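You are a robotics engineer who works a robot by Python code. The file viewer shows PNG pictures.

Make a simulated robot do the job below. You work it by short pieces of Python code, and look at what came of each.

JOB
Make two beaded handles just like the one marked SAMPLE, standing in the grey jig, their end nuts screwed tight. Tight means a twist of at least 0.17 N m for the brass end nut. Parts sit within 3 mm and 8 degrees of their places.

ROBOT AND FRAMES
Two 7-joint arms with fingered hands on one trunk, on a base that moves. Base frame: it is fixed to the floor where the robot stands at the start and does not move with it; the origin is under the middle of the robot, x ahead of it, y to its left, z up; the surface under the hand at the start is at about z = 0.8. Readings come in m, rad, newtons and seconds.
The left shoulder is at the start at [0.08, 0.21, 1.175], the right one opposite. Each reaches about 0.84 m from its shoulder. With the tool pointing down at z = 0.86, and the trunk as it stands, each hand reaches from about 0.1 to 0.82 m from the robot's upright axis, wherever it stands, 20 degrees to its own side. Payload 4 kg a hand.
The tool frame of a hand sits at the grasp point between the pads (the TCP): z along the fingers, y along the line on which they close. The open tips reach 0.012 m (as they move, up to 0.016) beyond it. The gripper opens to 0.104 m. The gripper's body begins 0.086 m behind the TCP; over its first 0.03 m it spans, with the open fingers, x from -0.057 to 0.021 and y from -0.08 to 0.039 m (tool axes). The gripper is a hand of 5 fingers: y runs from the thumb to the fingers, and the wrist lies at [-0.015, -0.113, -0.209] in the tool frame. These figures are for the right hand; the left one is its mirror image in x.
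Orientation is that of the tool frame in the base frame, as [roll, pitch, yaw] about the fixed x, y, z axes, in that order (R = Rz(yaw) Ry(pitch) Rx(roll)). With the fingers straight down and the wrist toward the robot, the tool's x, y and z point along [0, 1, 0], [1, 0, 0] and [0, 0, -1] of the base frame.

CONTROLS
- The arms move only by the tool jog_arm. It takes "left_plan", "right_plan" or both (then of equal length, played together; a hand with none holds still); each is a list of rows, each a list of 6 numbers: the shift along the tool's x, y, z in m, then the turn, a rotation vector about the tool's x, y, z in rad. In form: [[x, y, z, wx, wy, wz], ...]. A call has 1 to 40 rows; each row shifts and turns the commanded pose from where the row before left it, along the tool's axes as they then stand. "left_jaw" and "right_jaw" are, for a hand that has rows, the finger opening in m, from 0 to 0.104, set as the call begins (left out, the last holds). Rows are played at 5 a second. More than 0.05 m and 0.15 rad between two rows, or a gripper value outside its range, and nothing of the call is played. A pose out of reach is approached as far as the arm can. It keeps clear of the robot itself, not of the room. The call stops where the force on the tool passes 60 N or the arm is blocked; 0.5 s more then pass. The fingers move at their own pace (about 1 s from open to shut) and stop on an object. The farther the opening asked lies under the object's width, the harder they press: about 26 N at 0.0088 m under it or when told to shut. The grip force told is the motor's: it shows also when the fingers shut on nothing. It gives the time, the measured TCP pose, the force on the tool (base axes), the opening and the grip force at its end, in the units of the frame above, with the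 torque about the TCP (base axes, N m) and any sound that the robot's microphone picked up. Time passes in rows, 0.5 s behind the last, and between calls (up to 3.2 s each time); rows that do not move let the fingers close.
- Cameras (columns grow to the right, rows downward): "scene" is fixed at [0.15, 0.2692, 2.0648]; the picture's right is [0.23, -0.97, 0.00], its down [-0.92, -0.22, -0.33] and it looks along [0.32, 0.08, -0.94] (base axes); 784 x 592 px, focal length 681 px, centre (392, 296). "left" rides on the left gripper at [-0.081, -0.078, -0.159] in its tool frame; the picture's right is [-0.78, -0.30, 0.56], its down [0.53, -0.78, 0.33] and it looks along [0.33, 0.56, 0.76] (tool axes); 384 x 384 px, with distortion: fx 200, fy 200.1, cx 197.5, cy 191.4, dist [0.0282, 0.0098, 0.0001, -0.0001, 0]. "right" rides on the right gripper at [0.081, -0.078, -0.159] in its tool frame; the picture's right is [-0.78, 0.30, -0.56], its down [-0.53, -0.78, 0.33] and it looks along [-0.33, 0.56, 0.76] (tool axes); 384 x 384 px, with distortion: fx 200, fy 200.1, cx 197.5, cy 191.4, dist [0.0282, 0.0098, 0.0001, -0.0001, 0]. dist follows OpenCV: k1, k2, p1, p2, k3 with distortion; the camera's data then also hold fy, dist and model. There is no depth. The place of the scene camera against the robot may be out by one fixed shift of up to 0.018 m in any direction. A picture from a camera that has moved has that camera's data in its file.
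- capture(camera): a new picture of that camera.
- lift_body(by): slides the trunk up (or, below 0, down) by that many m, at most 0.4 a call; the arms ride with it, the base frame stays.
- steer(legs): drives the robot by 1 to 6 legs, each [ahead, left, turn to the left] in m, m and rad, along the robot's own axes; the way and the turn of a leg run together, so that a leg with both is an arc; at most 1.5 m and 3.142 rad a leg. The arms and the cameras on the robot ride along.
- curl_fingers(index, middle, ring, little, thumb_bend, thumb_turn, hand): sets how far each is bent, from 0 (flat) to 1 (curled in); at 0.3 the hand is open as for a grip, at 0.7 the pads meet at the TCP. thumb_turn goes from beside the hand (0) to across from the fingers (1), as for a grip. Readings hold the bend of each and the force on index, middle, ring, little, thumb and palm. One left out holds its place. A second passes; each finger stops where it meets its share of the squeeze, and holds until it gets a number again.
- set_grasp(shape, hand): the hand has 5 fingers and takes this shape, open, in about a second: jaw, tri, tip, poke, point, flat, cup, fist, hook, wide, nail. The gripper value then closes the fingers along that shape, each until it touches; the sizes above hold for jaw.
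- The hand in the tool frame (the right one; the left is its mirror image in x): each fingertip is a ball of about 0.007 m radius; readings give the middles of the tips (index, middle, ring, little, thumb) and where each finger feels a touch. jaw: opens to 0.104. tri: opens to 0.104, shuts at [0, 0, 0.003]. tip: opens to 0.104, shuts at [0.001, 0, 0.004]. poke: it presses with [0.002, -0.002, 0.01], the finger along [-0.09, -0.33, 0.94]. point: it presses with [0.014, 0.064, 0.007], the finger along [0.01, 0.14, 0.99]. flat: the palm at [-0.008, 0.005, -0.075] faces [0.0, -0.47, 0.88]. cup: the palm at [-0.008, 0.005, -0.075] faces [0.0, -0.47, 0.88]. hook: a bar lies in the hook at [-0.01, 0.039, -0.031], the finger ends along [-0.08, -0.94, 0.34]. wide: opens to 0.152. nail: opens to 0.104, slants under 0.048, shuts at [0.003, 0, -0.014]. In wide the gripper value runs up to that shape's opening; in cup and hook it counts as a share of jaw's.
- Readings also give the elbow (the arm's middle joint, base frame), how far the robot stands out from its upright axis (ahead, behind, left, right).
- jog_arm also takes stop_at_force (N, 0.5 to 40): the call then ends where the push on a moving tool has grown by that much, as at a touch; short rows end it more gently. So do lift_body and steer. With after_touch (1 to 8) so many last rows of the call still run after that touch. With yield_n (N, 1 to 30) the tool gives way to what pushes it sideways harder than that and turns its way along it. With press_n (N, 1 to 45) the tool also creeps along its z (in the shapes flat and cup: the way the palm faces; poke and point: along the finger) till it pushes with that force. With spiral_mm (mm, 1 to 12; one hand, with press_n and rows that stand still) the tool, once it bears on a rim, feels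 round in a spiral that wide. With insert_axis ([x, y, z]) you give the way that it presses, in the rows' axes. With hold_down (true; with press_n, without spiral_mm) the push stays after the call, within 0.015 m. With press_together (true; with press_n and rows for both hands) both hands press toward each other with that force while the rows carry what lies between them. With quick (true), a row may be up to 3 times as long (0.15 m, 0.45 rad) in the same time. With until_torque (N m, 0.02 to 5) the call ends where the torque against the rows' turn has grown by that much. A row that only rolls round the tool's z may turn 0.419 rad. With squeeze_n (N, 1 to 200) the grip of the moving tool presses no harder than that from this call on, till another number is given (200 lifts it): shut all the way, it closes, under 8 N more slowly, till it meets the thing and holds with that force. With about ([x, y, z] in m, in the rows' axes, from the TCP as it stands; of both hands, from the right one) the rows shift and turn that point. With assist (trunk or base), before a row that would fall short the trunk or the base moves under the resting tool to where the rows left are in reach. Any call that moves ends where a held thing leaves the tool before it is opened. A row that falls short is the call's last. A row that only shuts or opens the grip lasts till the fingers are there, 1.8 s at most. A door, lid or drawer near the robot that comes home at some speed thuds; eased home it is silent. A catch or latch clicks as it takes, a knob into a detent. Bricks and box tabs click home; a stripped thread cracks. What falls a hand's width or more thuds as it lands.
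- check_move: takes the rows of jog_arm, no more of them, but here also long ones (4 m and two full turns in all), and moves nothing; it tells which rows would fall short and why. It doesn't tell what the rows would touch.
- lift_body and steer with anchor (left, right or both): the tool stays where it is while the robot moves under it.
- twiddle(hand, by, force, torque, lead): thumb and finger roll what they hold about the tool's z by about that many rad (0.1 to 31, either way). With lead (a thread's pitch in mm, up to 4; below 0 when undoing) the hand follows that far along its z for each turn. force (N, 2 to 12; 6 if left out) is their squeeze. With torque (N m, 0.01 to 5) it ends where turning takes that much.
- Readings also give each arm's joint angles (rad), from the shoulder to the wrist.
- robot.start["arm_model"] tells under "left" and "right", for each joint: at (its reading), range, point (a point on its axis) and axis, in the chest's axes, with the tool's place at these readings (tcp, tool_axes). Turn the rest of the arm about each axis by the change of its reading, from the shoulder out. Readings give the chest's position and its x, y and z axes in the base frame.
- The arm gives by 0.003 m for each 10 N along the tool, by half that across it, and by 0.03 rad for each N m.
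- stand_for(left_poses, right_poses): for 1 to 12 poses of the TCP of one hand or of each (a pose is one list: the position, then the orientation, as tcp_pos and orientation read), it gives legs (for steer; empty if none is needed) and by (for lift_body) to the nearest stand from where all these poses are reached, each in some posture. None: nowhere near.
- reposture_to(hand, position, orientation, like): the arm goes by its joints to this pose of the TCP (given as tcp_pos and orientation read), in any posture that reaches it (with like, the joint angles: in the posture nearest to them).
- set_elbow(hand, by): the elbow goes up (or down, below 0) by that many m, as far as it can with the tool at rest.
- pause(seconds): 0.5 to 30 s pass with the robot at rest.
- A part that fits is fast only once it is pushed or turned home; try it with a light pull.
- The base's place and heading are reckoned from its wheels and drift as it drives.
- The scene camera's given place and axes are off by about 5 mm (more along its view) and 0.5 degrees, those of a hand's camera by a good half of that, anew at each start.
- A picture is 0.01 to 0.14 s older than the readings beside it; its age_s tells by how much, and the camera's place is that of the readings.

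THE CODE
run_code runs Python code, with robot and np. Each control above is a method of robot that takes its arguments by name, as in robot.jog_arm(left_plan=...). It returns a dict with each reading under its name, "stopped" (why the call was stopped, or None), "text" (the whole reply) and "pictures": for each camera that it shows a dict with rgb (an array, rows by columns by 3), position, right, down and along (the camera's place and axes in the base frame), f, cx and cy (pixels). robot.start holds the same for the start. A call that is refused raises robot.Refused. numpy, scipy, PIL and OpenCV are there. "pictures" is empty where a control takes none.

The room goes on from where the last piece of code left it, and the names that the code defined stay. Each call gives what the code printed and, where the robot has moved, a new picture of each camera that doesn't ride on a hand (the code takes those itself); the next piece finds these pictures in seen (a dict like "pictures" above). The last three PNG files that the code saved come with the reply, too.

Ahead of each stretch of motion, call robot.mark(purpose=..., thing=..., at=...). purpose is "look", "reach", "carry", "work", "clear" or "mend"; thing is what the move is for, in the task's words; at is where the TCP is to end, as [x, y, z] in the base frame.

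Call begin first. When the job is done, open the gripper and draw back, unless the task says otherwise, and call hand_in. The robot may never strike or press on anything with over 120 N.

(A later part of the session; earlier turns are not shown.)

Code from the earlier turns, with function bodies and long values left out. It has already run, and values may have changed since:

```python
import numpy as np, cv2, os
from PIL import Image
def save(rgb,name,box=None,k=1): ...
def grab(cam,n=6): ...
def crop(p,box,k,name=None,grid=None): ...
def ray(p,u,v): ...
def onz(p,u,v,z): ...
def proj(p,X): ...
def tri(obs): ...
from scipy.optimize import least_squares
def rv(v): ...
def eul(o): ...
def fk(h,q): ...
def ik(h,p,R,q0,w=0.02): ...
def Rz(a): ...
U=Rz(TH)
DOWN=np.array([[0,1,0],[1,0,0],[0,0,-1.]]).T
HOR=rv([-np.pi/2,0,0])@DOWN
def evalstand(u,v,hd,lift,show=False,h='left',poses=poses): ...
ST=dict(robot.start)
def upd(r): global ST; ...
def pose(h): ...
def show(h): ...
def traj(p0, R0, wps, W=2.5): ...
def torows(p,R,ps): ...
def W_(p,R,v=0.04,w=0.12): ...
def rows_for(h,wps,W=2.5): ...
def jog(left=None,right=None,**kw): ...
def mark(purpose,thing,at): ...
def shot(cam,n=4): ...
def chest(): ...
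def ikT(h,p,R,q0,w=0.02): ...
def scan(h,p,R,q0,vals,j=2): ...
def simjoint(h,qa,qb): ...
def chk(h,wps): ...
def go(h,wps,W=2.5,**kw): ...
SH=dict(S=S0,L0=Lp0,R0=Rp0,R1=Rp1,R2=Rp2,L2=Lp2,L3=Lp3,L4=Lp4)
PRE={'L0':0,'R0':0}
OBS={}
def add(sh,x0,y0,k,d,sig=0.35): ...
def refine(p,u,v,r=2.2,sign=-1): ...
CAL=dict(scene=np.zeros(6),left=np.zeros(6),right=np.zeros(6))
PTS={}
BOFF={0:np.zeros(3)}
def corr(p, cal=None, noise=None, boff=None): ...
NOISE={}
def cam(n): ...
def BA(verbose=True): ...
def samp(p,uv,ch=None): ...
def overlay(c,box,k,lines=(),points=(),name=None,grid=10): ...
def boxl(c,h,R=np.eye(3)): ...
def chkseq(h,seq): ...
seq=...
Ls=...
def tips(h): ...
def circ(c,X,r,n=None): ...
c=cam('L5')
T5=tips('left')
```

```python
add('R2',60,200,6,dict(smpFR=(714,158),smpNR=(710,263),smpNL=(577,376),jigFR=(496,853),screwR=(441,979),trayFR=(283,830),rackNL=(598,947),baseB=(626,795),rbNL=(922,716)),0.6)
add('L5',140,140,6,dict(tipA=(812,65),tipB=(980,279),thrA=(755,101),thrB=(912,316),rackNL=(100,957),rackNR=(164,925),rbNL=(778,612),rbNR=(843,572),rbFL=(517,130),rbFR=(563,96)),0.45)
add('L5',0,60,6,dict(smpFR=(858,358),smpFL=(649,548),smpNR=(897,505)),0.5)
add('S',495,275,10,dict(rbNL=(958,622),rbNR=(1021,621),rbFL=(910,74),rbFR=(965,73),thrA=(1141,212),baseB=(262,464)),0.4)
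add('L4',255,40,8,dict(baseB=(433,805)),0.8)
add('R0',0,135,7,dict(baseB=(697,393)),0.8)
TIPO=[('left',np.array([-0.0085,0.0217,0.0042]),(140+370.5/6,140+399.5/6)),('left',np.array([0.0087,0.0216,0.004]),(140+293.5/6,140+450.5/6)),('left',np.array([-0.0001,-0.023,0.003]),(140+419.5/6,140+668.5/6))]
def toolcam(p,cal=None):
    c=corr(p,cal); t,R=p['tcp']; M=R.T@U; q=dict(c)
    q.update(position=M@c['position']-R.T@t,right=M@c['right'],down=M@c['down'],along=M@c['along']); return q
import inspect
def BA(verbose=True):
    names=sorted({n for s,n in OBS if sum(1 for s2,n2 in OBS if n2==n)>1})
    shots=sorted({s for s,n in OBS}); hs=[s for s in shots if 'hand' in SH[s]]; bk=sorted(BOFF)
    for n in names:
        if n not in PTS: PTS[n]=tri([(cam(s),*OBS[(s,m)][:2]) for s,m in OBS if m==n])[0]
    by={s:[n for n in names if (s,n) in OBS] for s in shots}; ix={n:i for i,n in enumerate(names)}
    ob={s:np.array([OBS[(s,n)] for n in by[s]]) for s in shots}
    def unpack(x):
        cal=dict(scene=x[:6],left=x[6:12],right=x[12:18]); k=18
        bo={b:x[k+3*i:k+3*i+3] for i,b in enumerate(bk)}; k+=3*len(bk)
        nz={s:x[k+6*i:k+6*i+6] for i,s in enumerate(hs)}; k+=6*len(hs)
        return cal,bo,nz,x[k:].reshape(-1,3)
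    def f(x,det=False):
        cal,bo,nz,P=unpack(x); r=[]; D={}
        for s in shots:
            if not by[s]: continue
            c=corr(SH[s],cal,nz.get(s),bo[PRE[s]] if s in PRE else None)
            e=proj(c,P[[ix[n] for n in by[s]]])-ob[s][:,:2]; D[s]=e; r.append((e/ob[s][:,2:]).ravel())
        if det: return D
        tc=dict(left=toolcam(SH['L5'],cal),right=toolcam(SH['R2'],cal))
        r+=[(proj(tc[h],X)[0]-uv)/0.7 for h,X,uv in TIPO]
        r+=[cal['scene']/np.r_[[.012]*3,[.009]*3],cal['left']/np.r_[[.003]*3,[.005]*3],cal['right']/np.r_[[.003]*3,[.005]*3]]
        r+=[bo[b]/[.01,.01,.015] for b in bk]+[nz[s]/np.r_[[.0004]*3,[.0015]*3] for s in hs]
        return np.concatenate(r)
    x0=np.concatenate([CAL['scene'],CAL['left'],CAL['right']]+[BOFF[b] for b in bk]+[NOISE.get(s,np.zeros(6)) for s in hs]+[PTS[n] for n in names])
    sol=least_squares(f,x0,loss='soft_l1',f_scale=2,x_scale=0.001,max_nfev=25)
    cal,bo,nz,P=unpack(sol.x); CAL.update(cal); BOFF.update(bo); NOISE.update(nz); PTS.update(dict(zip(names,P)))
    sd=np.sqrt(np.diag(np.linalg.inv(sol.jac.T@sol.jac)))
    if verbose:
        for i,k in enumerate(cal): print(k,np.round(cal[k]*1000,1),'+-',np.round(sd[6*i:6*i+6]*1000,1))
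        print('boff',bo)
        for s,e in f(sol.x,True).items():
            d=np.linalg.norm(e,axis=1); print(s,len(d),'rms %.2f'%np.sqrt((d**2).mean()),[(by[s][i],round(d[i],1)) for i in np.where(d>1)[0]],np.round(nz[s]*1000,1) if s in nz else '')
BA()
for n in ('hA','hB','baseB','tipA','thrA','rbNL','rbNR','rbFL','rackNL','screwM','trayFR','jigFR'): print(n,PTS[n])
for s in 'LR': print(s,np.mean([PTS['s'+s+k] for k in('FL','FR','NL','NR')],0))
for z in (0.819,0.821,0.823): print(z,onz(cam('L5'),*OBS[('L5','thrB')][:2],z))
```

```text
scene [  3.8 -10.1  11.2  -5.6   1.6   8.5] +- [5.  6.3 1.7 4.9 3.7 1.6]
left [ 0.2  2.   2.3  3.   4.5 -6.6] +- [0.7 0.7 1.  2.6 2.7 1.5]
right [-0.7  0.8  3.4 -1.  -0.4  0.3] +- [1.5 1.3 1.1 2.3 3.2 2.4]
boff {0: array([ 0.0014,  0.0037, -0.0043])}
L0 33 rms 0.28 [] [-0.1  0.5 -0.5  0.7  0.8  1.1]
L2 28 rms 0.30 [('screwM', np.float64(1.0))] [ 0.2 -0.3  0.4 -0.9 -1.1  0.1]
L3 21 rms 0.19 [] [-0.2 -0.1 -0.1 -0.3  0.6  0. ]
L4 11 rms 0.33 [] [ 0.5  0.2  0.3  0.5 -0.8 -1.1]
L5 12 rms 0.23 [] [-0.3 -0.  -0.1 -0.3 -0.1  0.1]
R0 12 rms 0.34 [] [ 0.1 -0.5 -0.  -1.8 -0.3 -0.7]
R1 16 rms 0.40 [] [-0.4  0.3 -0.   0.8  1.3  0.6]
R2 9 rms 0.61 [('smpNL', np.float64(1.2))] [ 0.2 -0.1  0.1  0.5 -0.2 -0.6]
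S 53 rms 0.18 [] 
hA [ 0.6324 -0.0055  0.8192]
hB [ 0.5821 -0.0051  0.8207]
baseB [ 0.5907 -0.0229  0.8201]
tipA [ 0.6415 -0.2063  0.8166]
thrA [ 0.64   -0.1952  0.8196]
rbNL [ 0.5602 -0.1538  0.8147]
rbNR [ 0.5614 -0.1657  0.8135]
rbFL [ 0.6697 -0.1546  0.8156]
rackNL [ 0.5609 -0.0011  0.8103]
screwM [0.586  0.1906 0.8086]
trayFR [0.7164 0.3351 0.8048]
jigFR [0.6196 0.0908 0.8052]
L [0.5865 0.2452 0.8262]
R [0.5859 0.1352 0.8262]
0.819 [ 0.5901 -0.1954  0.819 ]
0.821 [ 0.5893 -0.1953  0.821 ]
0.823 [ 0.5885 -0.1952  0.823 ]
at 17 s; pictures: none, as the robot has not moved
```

```python
mark('reach','near rod',[0.5908,-0.109,0.823])
r=go('left',[W_([0.5908,-0.109,0.823],DOWN,0.012)],W=1.5)
r=jog(left=[[0.]*6],left_jaw=0.0); print(r['text'])
SH['L6']=shot('left',6)
c=cam('L6'); T5=tips('left'); print(T5)
overlay(c,(110,130,340,310),5,[circ(c,t,0.007) for t in T5[[0,1,4]]],name='a.png');
```

```text
left t 18.1 stop None | tab [ 0.5909 -0.1084  0.822 ] rot [0.11 0.03 0.34] F [0.2, -1.1, -0.3] T [-0.01, -0.01, 0.0] gap 0.0298 gf 0.1 [0.1, 0.0, 0.0, 0.0, 0.0, 0.1]
left t 19.8 stop None | tab [ 0.5908 -0.1084  0.8223] rot [-0.    0.03  0.34] F [0.1, -0.2, 0.5] T [0.03, 0.01, -0.01] gap 0.0013 gf 26.1 [6.0, 7.3, 0.0, 0.1, 13.1, 0.1]
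clock: 19.8
left_tcp_pos: [0.5998, 0.0329, 0.8223]
left_orientation: [-3.141, 0.0, 1.813]
left_force: [0.1, -0.2, 0.5]
left_mean force: [0.03, 0.02, 0.25]
left_torque: [0.03, 0.01, -0.01]
left_finger_gap: 0.0013
left_finger_force: 26.1
left_shape: tri
left_bend: [0.7, 0.7, 0.96, 0.97, 0.68, 1.0]
left_finger forces: [6.0, 7.3, 0.0, 0.1, 13.1, 0.1]
left_fingertips: [[-0.009, 0.0064, 0.0034], [0.009, 0.0066, 0.003], [0.0252, -0.0071, -0.0571], [0.0361, -0.0082, -0.0632], [-0.0004, -0.0087, 0.0021]]
left_touch: [[-0.0082, 0.0006, 0.003], [0.0086, 0.0018, 0.003], -, -, [-0.0006, -0.004, 0.0018]]
left_joint angles: [-1.23, 1.019, 0.798, 0.771, -1.107, -1.134, 0.808]
left_elbow: [0.2148, 0.1505, 1.0069]
right_tcp_pos: [0.5932, -0.1573, 0.9579]
right_orientation: [1.645, -1.568, 2.777]
right_force: [0.0, 0.9, -0.3]
right_mean force: [0.13, -0.11, -0.07]
right_torque: [-0.02, 0.0, -0.02]
right_finger_gap: 0.1033
right_finger_force: 0.1
right_shape: jaw
right_bend: [0.3, 0.3, 0.3, 0.3, 0.3, 0.97]
right_finger forces: [0.0, 0.0, 0.0, 0.1, 0.1, 0.0]
right_fingertips: [[0.0064, 0.0582, 0.0029], [-0.0112, 0.0587, 0.0033], [-0.028, 0.0593, -0.0008], [-0.0428, 0.0572, -0.0187], [0.0002, -0.0592, 0.0014]]
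right_joint angles: [1.429, 0.326, -0.433, 1.412, 1.686, -1.405, 0.134]
right_elbow: [0.2055, -0.1203, 0.8855]
left joints allow a turn about the tool's z of: [1.92, -0.524]
trunk travel left (down, up): [-0.55, 0.29]
robot x, y, heading: [0.0604, 0.1441, 0.239]
stands out: [0.548, 0.27, 0.294, 0.587]
chest position: [0.0638, 0.1404, 1.1752]
chest axes: [[0.9732, 0.23, -0.0018], [-0.23, 0.9732, 0.002], [0.0022, -0.0016, 1.0]]
[[ 0.5973 -0.1173  0.8189]
 [ 0.5974 -0.0993  0.8193]
 [ 0.5836 -0.0832  0.8794]
 [ 0.5825 -0.0723  0.8855]
 [ 0.5821 -0.1088  0.8202]]
at 20 s; pictures: scene, a.png
```

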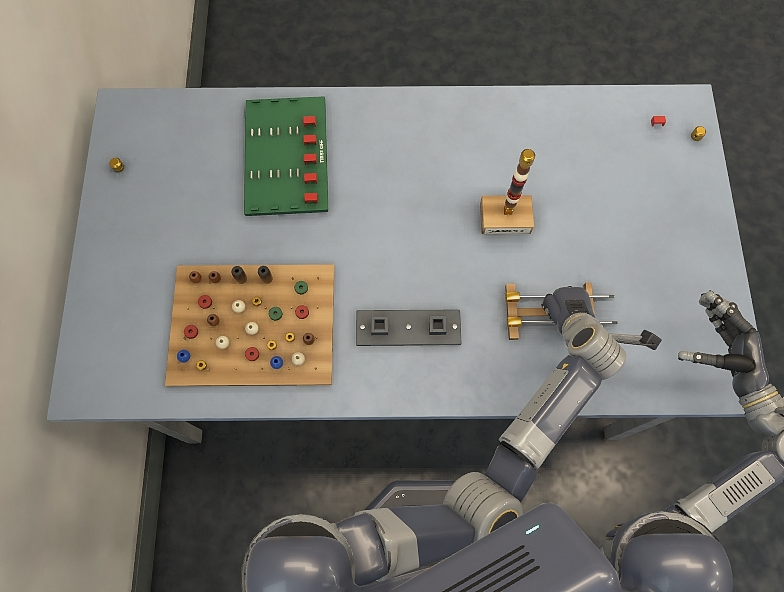

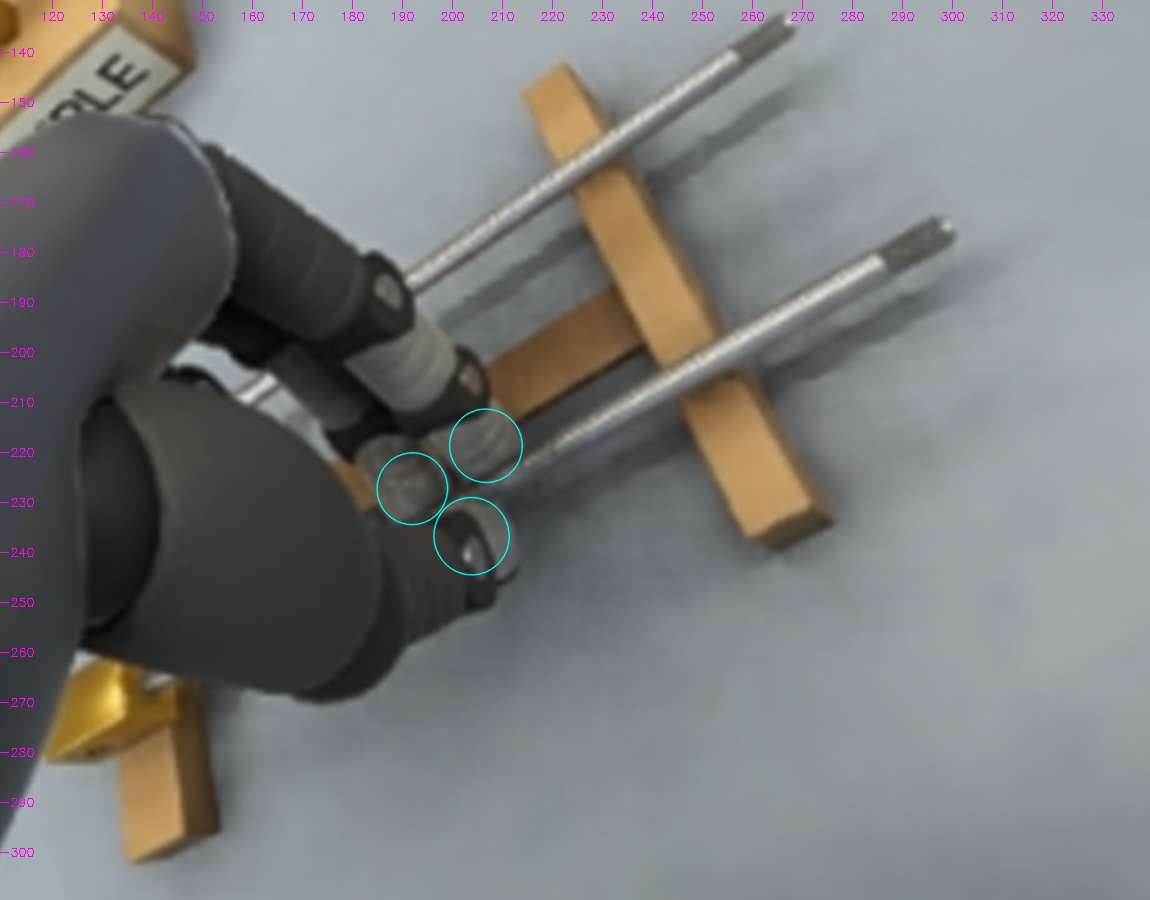

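```python
mark('carry','rod to the right socket of the grey jig',[0.587,0.135,0.92])
r=go('left',[W_([0.59,-0.106,0.89],DOWN,0.018),W_([0.587,0.135,0.985],HOR,0.035,0.11),W_([0.587,0.138,0.953],HOR,0.015)])
print(ST['left_joint angles'],ST['left_touch'],ST['left_fingertips'])
SH['L7']=shot('left',6); SH['R7']=shot('right',6); SH['S7']=shot('scene',6)
crop(SH['L7'],(0,0,384,384),2.5,'a.png',20); crop(SH['R7'],(30,240,200,384),6,'b.png',20); crop(SH['S7'],(380,240,500,360),8,'c.png',10);
```

```text
left t 23.1 stop stopped in row 15 (left hand): the held thing left the tool; the commanded pose is now the measured one | tab [0.5888 0.0207 0.9404] rot [-47.67   0.06   0.02] F [0.3, -0.3, 0.8] T [0.02, -0.03, 0.03] gap 0.0 gf 18.0 [0.1, 0.0, 0.0, 0.1, 0.1, 0.0]
[-1.333, 0.784, 1.285, 1.766, -0.003, -1.281, 0.145] [[-0.0082, 0.0006, 0.003], [0.0086, 0.0018, 0.003], None, None, [-0.0006, -0.004, 0.0018]] [[-0.009, 0.0064, 0.0034], [0.0108, -0.0018, 0.0004], [0.0247, -0.0038, -0.0659], [0.0369, -0.0047, -0.0706], [-0.0011, 0.0007, -0.0001]]
at 23 s; pictures: scene, a.png, b.png, c.png
```

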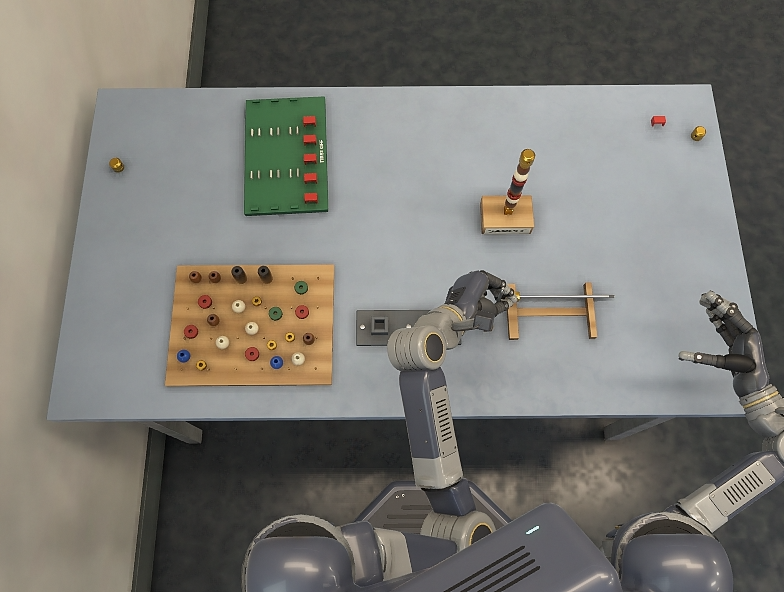

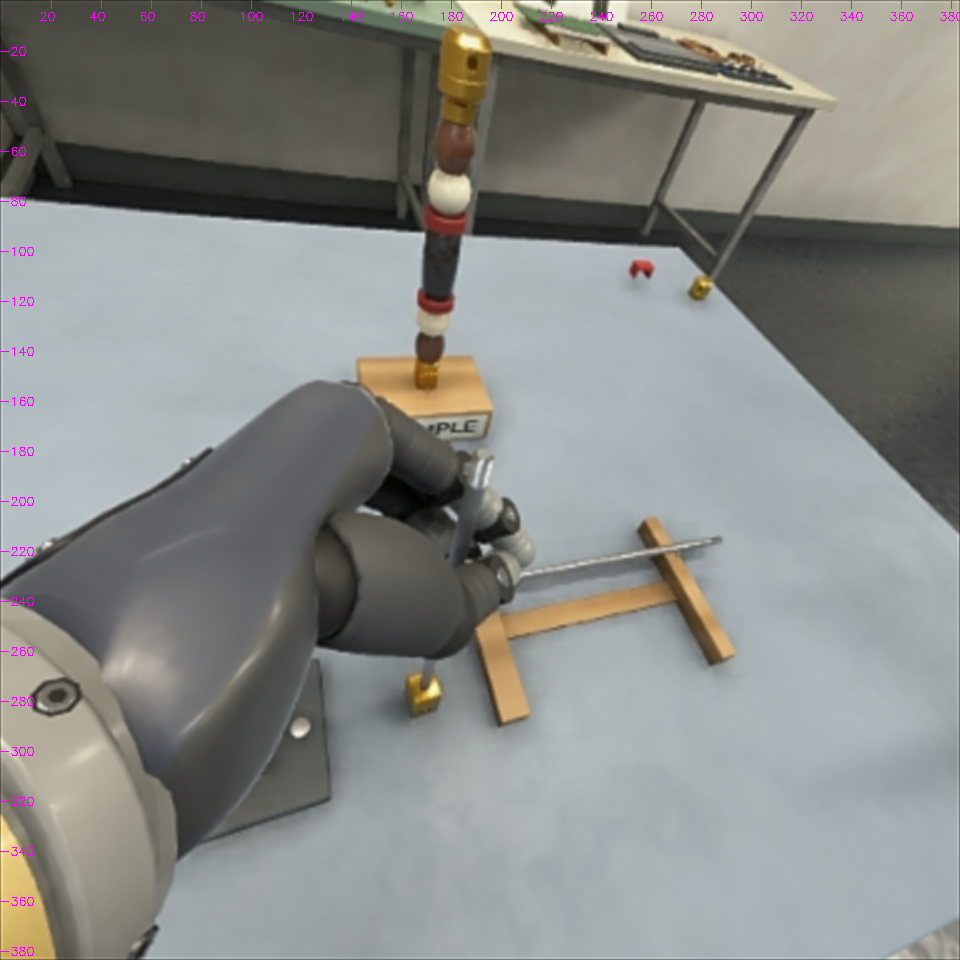

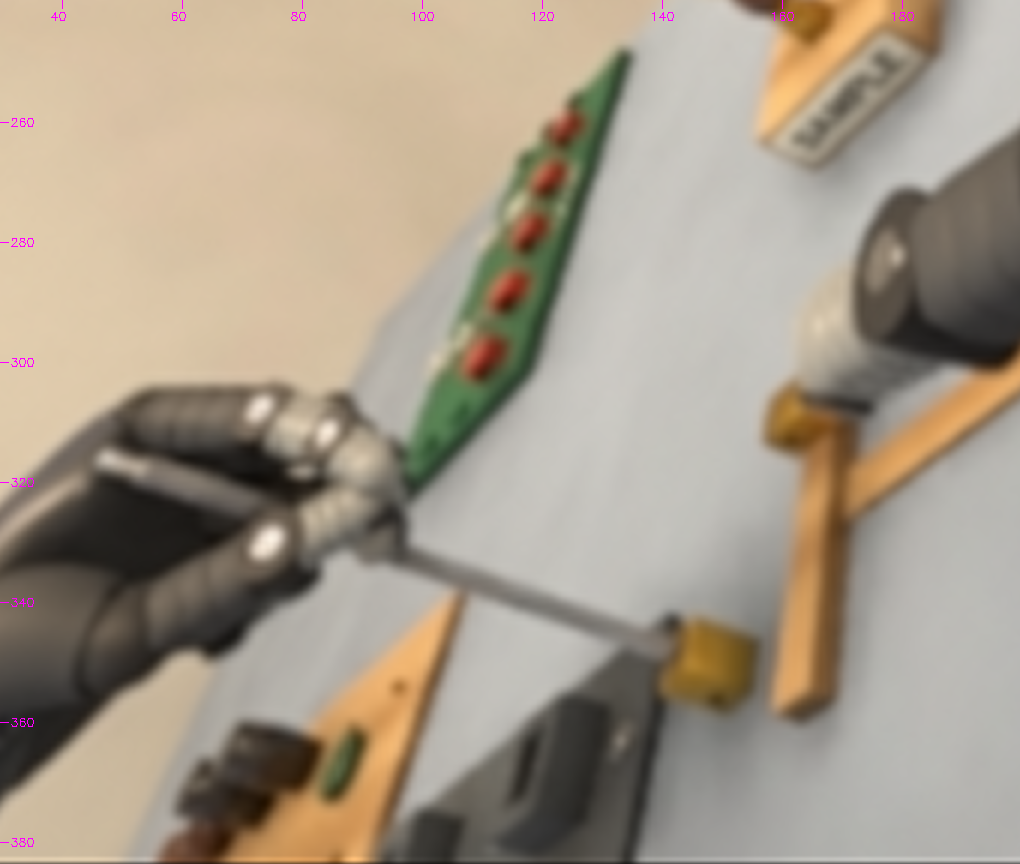

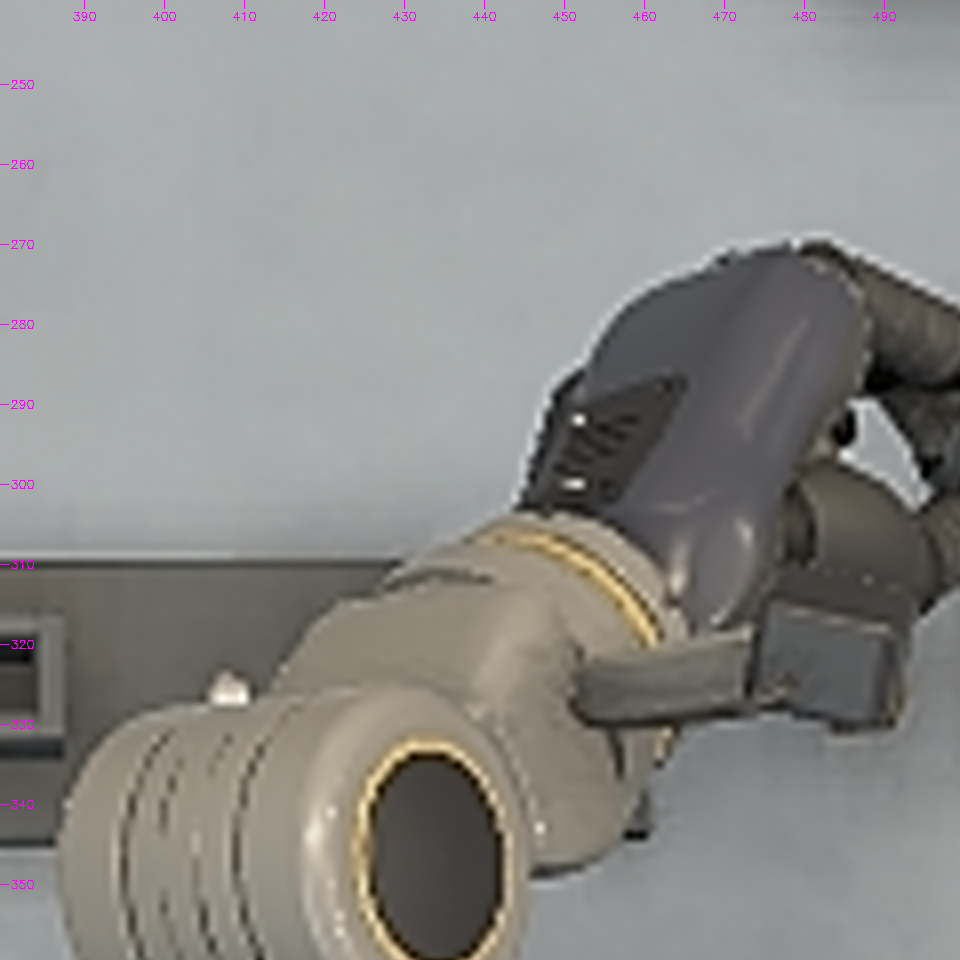

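```python
print(r['text'])
SH['L8']=shot('left',6); SH['R8']=shot('right',6)
crop(SH['L8'],(120,165,240,300),8,'a.png',10); crop(SH['R8'],(35,295,170,370),9,'b.png',10)
print(np.abs(SH['L8']['rgb']-SH['L7']['rgb']).mean(2).max(), SH['L8']['position'],SH['L7']['position'])
```

```text
clock: 23.1
left_tcp_pos: [0.5676, 0.1579, 0.9404]
left_orientation: [-3.14, 0.832, 1.808]
left_force: [0.3, -0.3, 0.8]
left_torque: [0.02, -0.03, 0.03]
left_finger_gap: 0.0
left_finger_force: 18.0
left_shape: tri
left_bend: [0.7, 0.73, 1.0, 1.0, 0.75, 1.0]
left_finger forces: [0.1, 0.0, 0.0, 0.1, 0.1, 0.0]
left_fingertips: [[-0.009, 0.0064, 0.0034], [0.0108, -0.0018, 0.0004], [0.0247, -0.0038, -0.0659], [0.0369, -0.0047, -0.0706], [-0.0011, 0.0007, -0.0001]]
left_joint angles: [-1.333, 0.784, 1.285, 1.766, -0.003, -1.281, 0.145]
left_elbow: [0.1674, 0.1717, 0.9587]
right_tcp_pos: [0.5921, -0.1568, 0.9585]
right_orientation: [1.331, -1.567, 3.093]
right_force: [-0.3, -0.3, 1.0]
right_torque: [0.01, 0.01, -0.01]
right_finger_gap: 0.1035
right_finger_force: 0.1
right_shape: jaw
right_bend: [0.3, 0.3, 0.3, 0.3, 0.3, 0.97]
right_finger forces: [0.0, 0.1, 0.0, 0.1, 0.0, 0.0]
right_fingertips: [[0.0064, 0.0582, 0.0029], [-0.0112, 0.0587, 0.0033], [-0.028, 0.0593, -0.0008], [-0.0428, 0.0572, -0.0187], [0.0002, -0.0592, 0.0014]]
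right_joint angles: [1.429, 0.328, -0.431, 1.408, 1.688, -1.405, 0.133]
right_elbow: [0.2084, -0.1227, 0.8853]
left joints allow a turn about the tool's z of: [3.491, -3.142]
trunk travel left (down, up): [-0.55, 0.29]
robot x, y, heading: [0.0604, 0.1441, 0.239]
stands out: [0.54, 0.27, 0.293, 0.588]
chest position: [0.0636, 0.14, 1.1753]
chest axes: [[0.9732, 0.23, -0.0015], [-0.23, 0.9732, 0.0024], [0.002, -0.0019, 1.0]]
stopped in row 15 (left hand): the held thing left the tool; the commanded pose is now the measured one
4.1666665 [0.4785 0.2022 1.108 ] [0.4785 0.2022 1.108 ]
at 23 s; pictures: a.png, b.png
```

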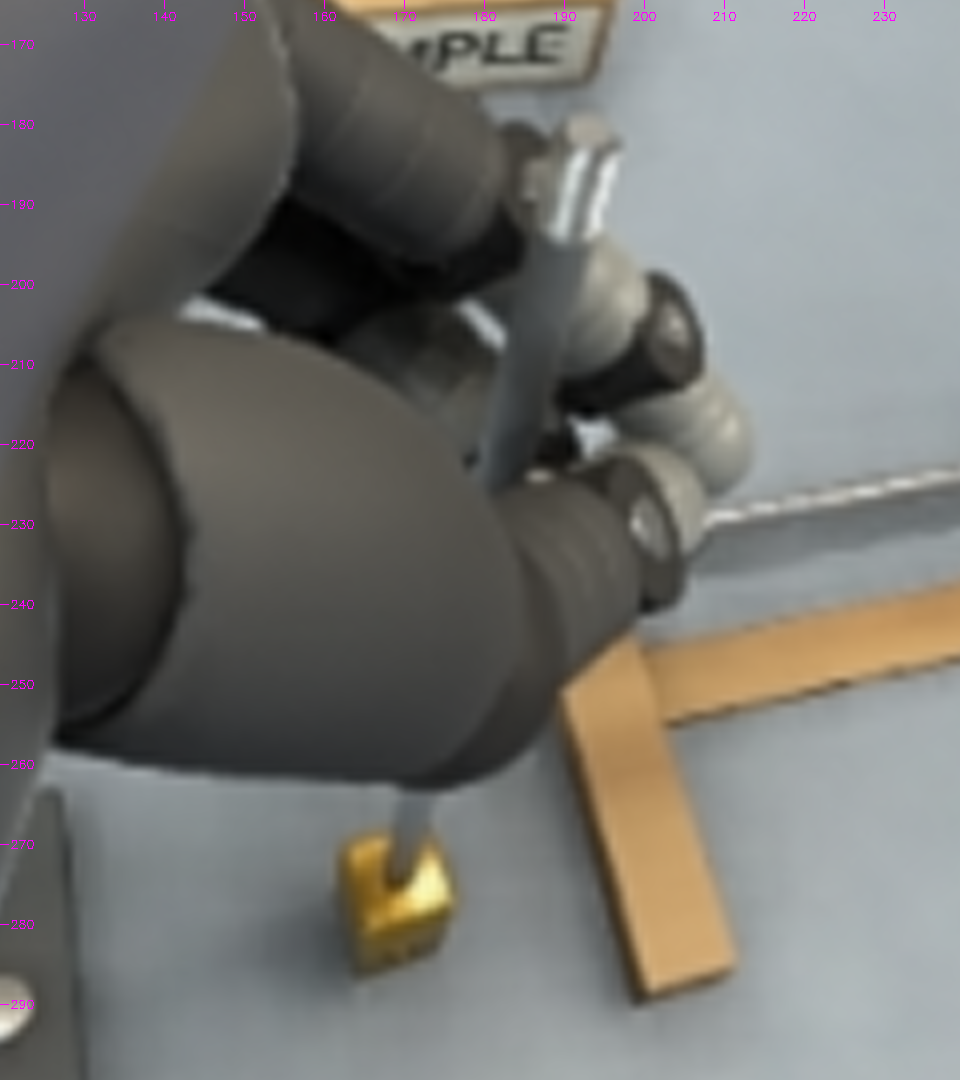

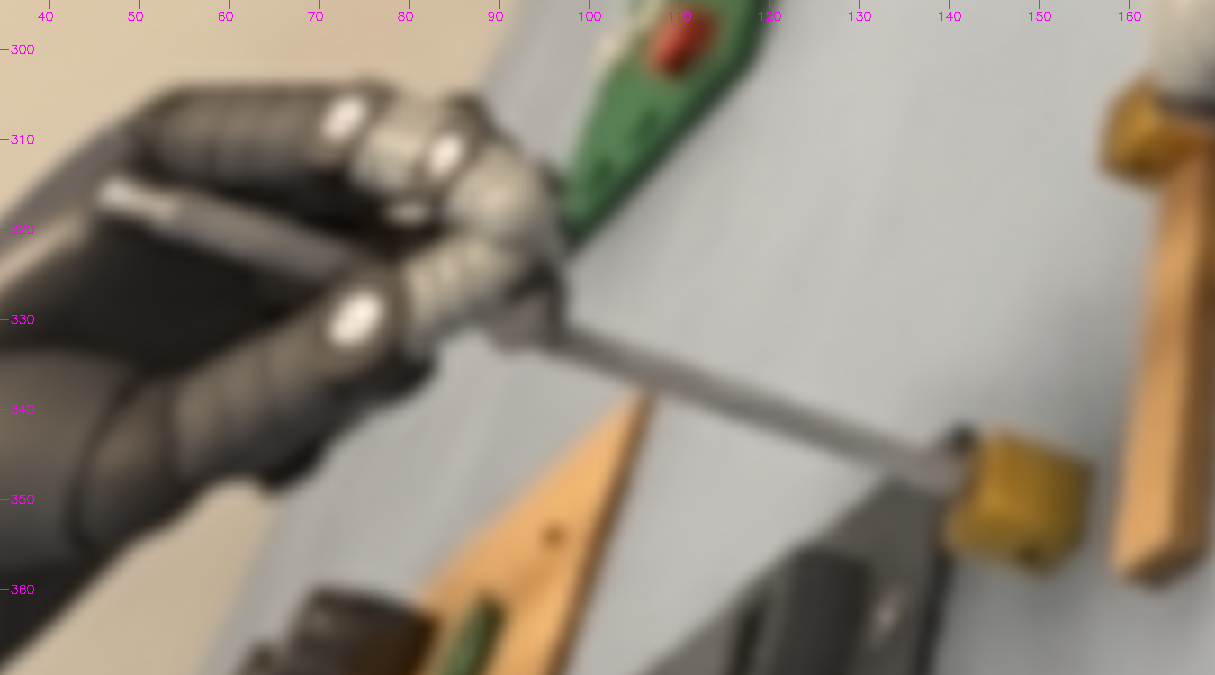

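```python
def cp(x0,y0,k,X,Y): return (x0+(X-(k-1)/2)/k,y0+(Y-(k-1)/2)/k)
cL,cR=cam('L8'),cam('R8')
tip,e=tri([(cL,*cp(120,165,8,590,132)),(cR,*cp(35,295,9,100,190))]); print('tip',tip,e)
thr,e=tri([(cL,*cp(120,165,8,574,228)),(cR,*cp(35,295,9,175,213))]); print('thr',thr,e)
base,e=tri([(cL,*cp(120,165,8,399,877)),(cR,*cp(35,295,9,965,476))]); print('base',base,e)
hole,e=tri([(cL,*cp(120,165,8,400,950)),(cR,*cp(35,295,9,1030,553))]); print('hole',hole,e)
d=tip-base; print(np.linalg.norm(d),d/np.linalg.norm(d))
p,R=pose('left'); 
for X in (tip,base): print('tool',R.T@(U@X-p))
print(tips('left'))
for nm,XY in dict(a=(340,848),b=(436,835),c=(456,897),d=(358,921)).items(): print(nm,onz(cL,*cp(120,165,8,*XY),base[2]))
```

```text
tip [0.5908 0.0411 1.0083] [0.0009372207014422623, 0.000937220701441986]
thr [0.5905 0.0401 0.9951] [0.0012420386745282904, 0.0012420386745281462]
base [0.5865 0.0392 0.8251] [0.0001926921345171818, 0.00019269213451726593]
hole [0.5784 0.0389 0.8067] [0.0013815757313407387, 0.0013815757313406544]
0.1832491065837799 [0.0237 0.0106 0.9997]
tool [-0.0365  0.0019 -0.0608]
tool [ 0.0977 -0.0022  0.064 ]
[[0.5952 0.0121 0.9448]
 [0.587  0.0277 0.9321]
 [0.585  0.086  0.9665]
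 [0.5841 0.0977 0.9607]
 [0.5895 0.02   0.9413]]
a [0.5936 0.0477 0.8251]
b [0.5918 0.0316 0.8251]
c [0.5812 0.0306 0.8251]
d [0.5816 0.047  0.8251]
at 23 s; pictures: none, as the robot has not moved
```

```python
def TILT(deg,yaw=0): return Rz(np.radians(yaw))@rv([-np.radians(deg),0,0])@DOWN
mark('mend','rod standing on the table',[0.588,0.063,0.862])
rows=[[0.]*6]*3+rows_for('left',[W_([0.5885,0.05,0.925],TILT(45),0.014),W_([0.588,0.063,0.862],TILT(35),0.018)])
t=robot.check_move(left_plan=rows)['text'].split('\n')[0]; print(t); assert t.startswith('every')
r=jog(left=rows,left_jaw=0.05)
r=upd(robot.set_grasp(shape='tip',hand='left')); print(r['left_fingertips'],r['left_bend'])
SH['L9']=shot('left',6); SH['R9']=shot('right',6)
crop(SH['L9'],(120,60,330,330),4,'a.png',10); crop(SH['R9'],(35,280,180,384),8,'b.png',10);
```

```text
every row is in reach
left t 26.9 stop None | tab [0.5882 0.0636 0.862 ] rot [-35.24  -0.13  -0.16] F [0.1, 0.3, 0.5] T [0.01, 0.02, 0.03] gap 0.0505 gf 0.1 [0.0, 0.0, 0.0, 0.1, 0.0, 0.0]
[[0.0001, 0.0586, 0.0019], [0.009, -0.0037, -0.045], [0.0246, -0.0074, -0.0555], [0.0364, -0.0087, -0.0622], [0.0002, -0.0589, 0.0018]] [0.3, 0.92, 0.95, 0.96, 0.3, 0.97]
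at 28 s; pictures: scene, a.png, b.png
```

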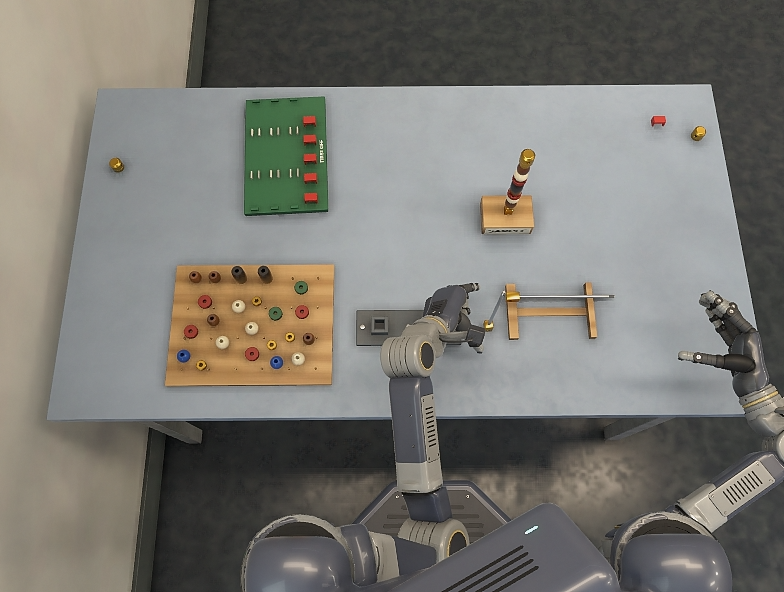

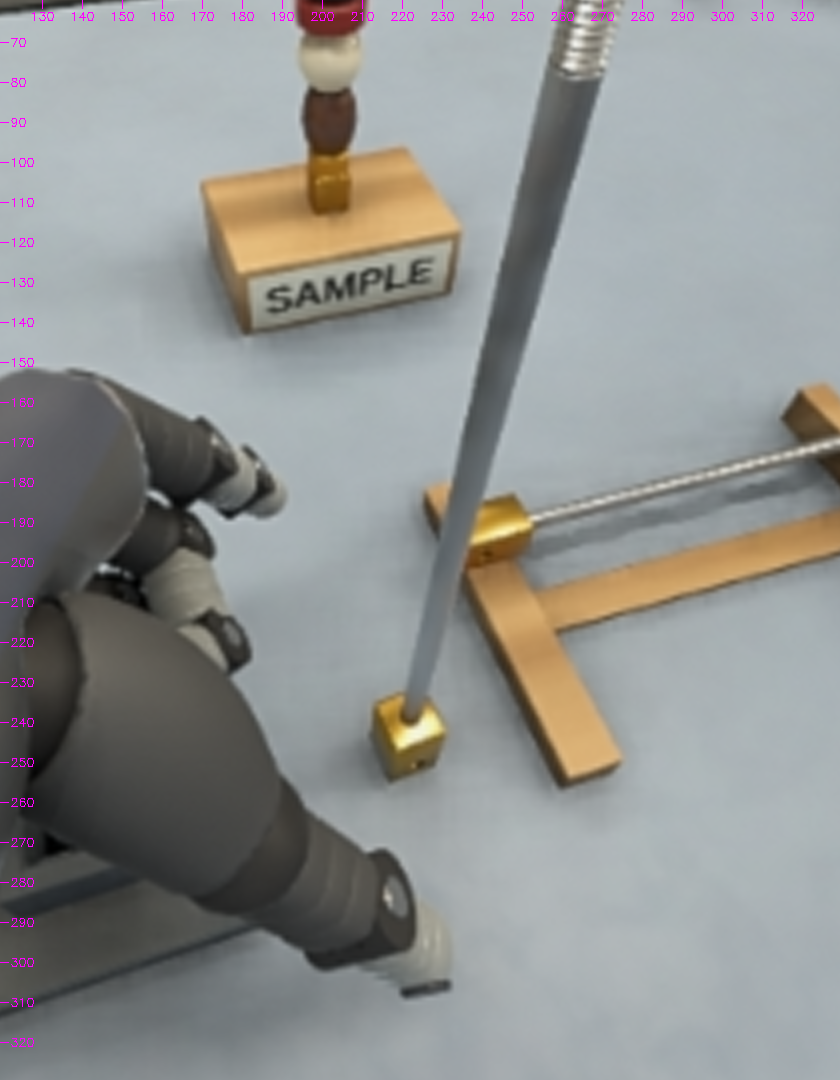

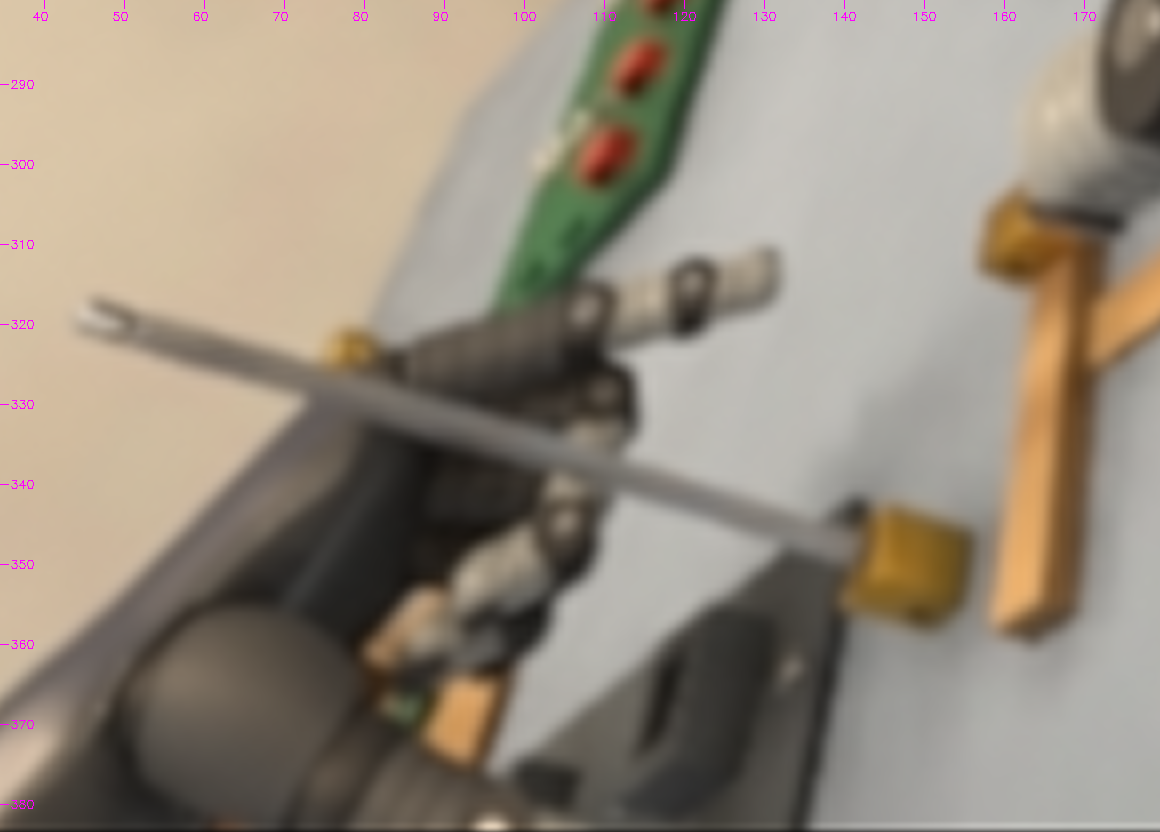

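```python
SH['S9']=shot('scene',6)
cL=cam('L9')
b=onz(cL,*cp(120,60,4,412,716),0.8245); print(b)
hc=np.array([b[0],b[1],0.8125])
Ls=boxl(hc,[.0075,.0075,.012])+[np.linspace(b,b+[0,0,0.183],12)]
a1=overlay(cL,(205,225,240,262),22,Ls); a0=crop(cL,(205,225,240,262),22,None,10)
Image.fromarray(np.hstack([a0,a1])).save('a.png')
overlay(cam('S9'),(470,280,530,345),12,Ls,name='b.png')
overlay(cL,(180,0,330,270),4,Ls,name='c.png');
```

```text
[0.5858 0.0372 0.8245]
at 28 s; pictures: a.png, b.png, c.png
```

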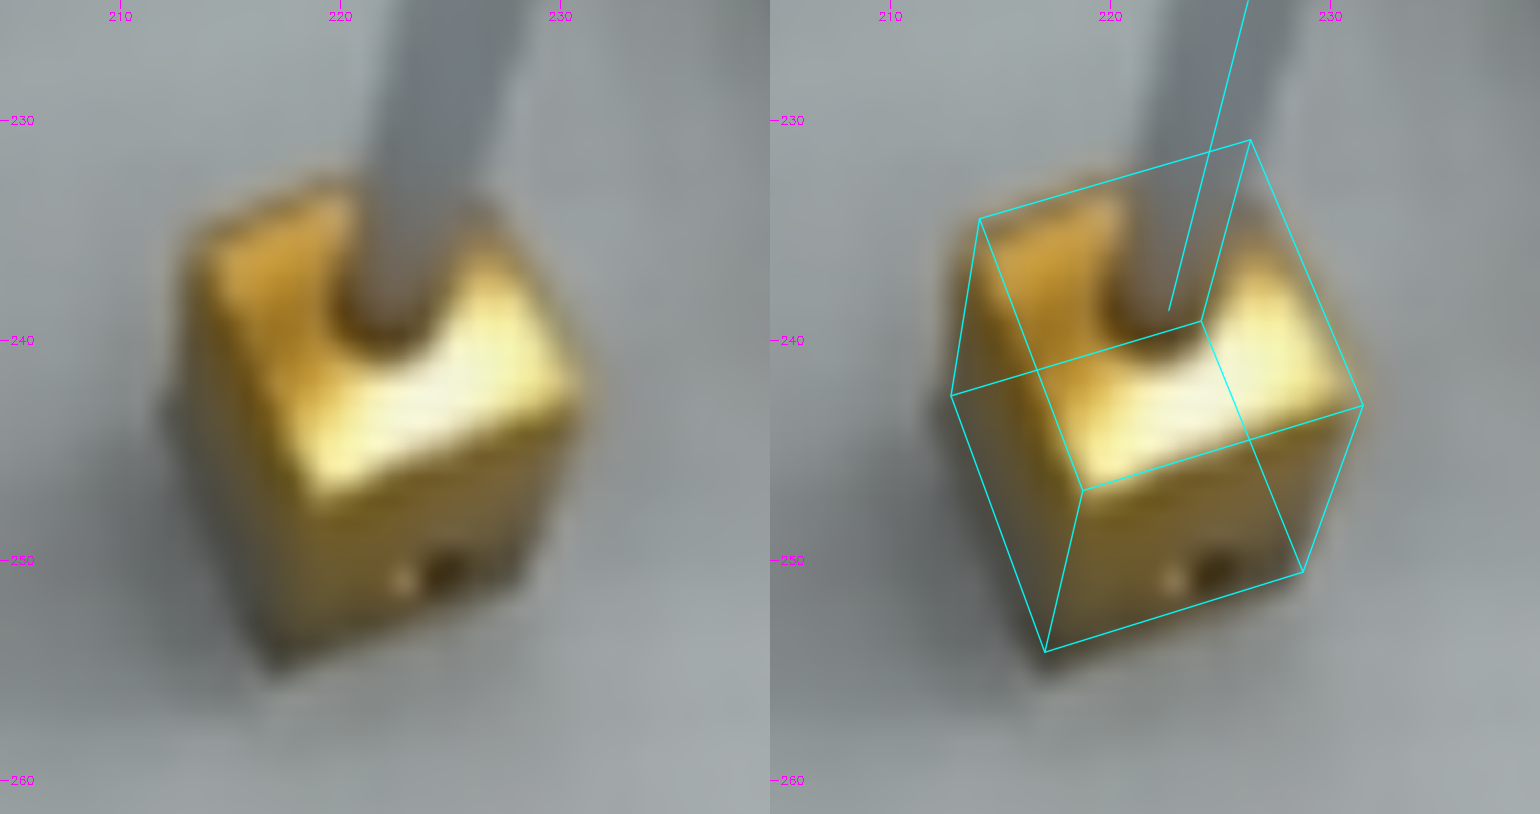

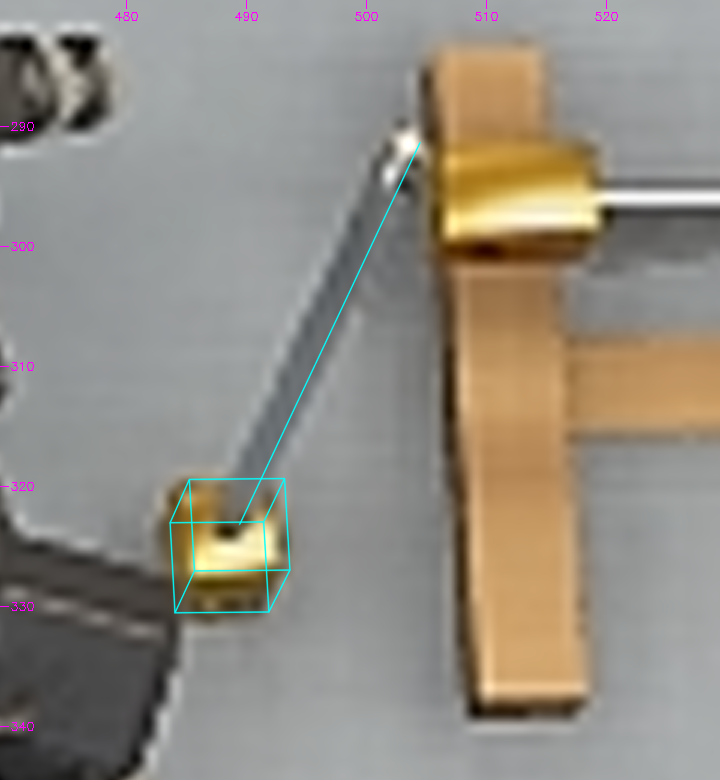

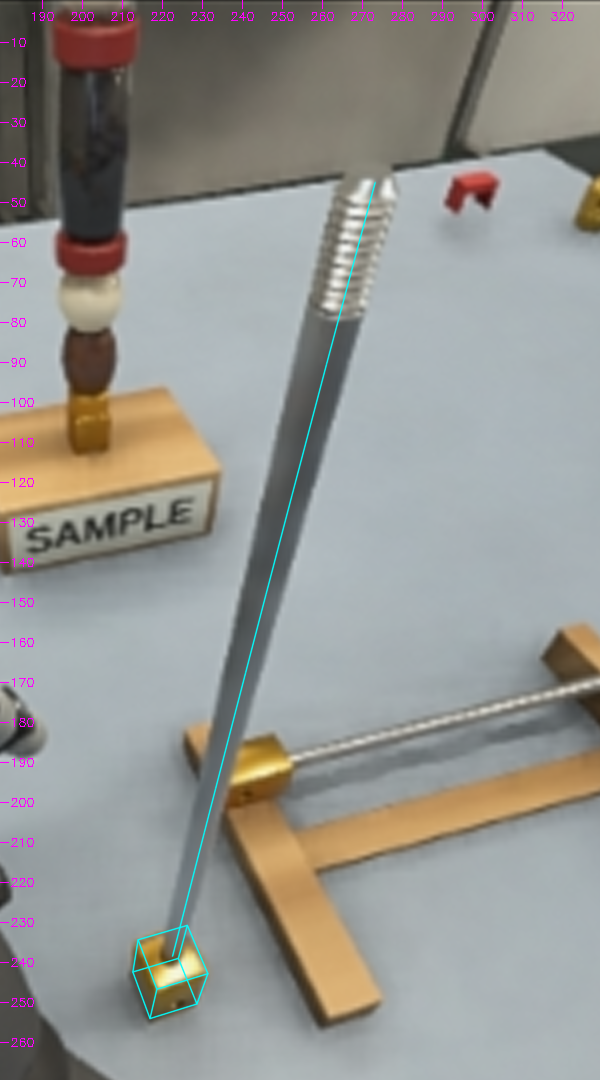

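```python
mark('mend','rod head',[0.586,0.040,0.8215])
r=go('left',[W_([0.586,0.040,0.8215],TILT(35),0.012)],W=2,left_jaw=0.036)
r=jog(left=[[0.]*6],left_jaw=0.0); print(r['left_fingertips'],r.get('left_touch'))
SH['L10']=shot('left',4)
mark('carry','rod to the right socket of the grey jig',[0.586,0.137,0.835])
r=go('left',[W_([0.586,0.040,0.833],TILT(35),0.008)],W=1.5)
r=upd(robot.pause(seconds=0.6)); print(r['left_mean force'] if 'left_mean force' in r else r['left_force'],r['left_torque'],r.get('left_touch'))
SH['L11']=shot('left',4)
Image.fromarray(np.hstack([crop(SH[k],(130,0,280,290),3.5,None,20) for k in('L10','L11')])).save('a.png')
```

```text
left t 29.5 stop None | tab [0.5873 0.0411 0.8223] rot [-34.72   0.07  -0.12] F [-0.8, 0.3, 0.9] T [-0.02, -0.01, 0.0] gap 0.0295 gf 0.1 [0.1, 0.1, 0.0, 0.0, 0.0, 0.0]
left t 31.3 stop None | tab [0.5873 0.0412 0.8221] rot [-34.72  -0.02  -0.19] F [0.6, -0.6, -0.2] T [-0.05, 0.02, 0.01] gap 0.0095 gf 26.1 [24.3, 0.1, 0.0, 0.1, 24.3, 0.1]
[[-0.0002, 0.0092, 0.0047], [0.0088, -0.0042, -0.0515], [0.0248, -0.0065, -0.061], [0.0361, -0.0075, -0.0665], [0.0, -0.014, 0.0031]] [[-0.0009, 0.0069, 0.0041], None, None, None, [0.0005, -0.0089, 0.002]]
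left t 32.3 stop None | tab [0.5853 0.0396 0.8324] rot [-34.72   0.05  -0.07] F [0.2, 0.5, -1.1] T [-0.02, 0.0, -0.01] gap 0.0095 gf 26.1 [24.2, 0.1, 0.0, 0.0, 24.0, 0.0]
[0.15, 0.08, -1.0] [-0.01, 0.0, -0.05] [[-0.0014, 0.0068, 0.0046], None, None, None, [0.0001, -0.0096, 0.0029]]
at 33 s; pictures: scene, a.png
```

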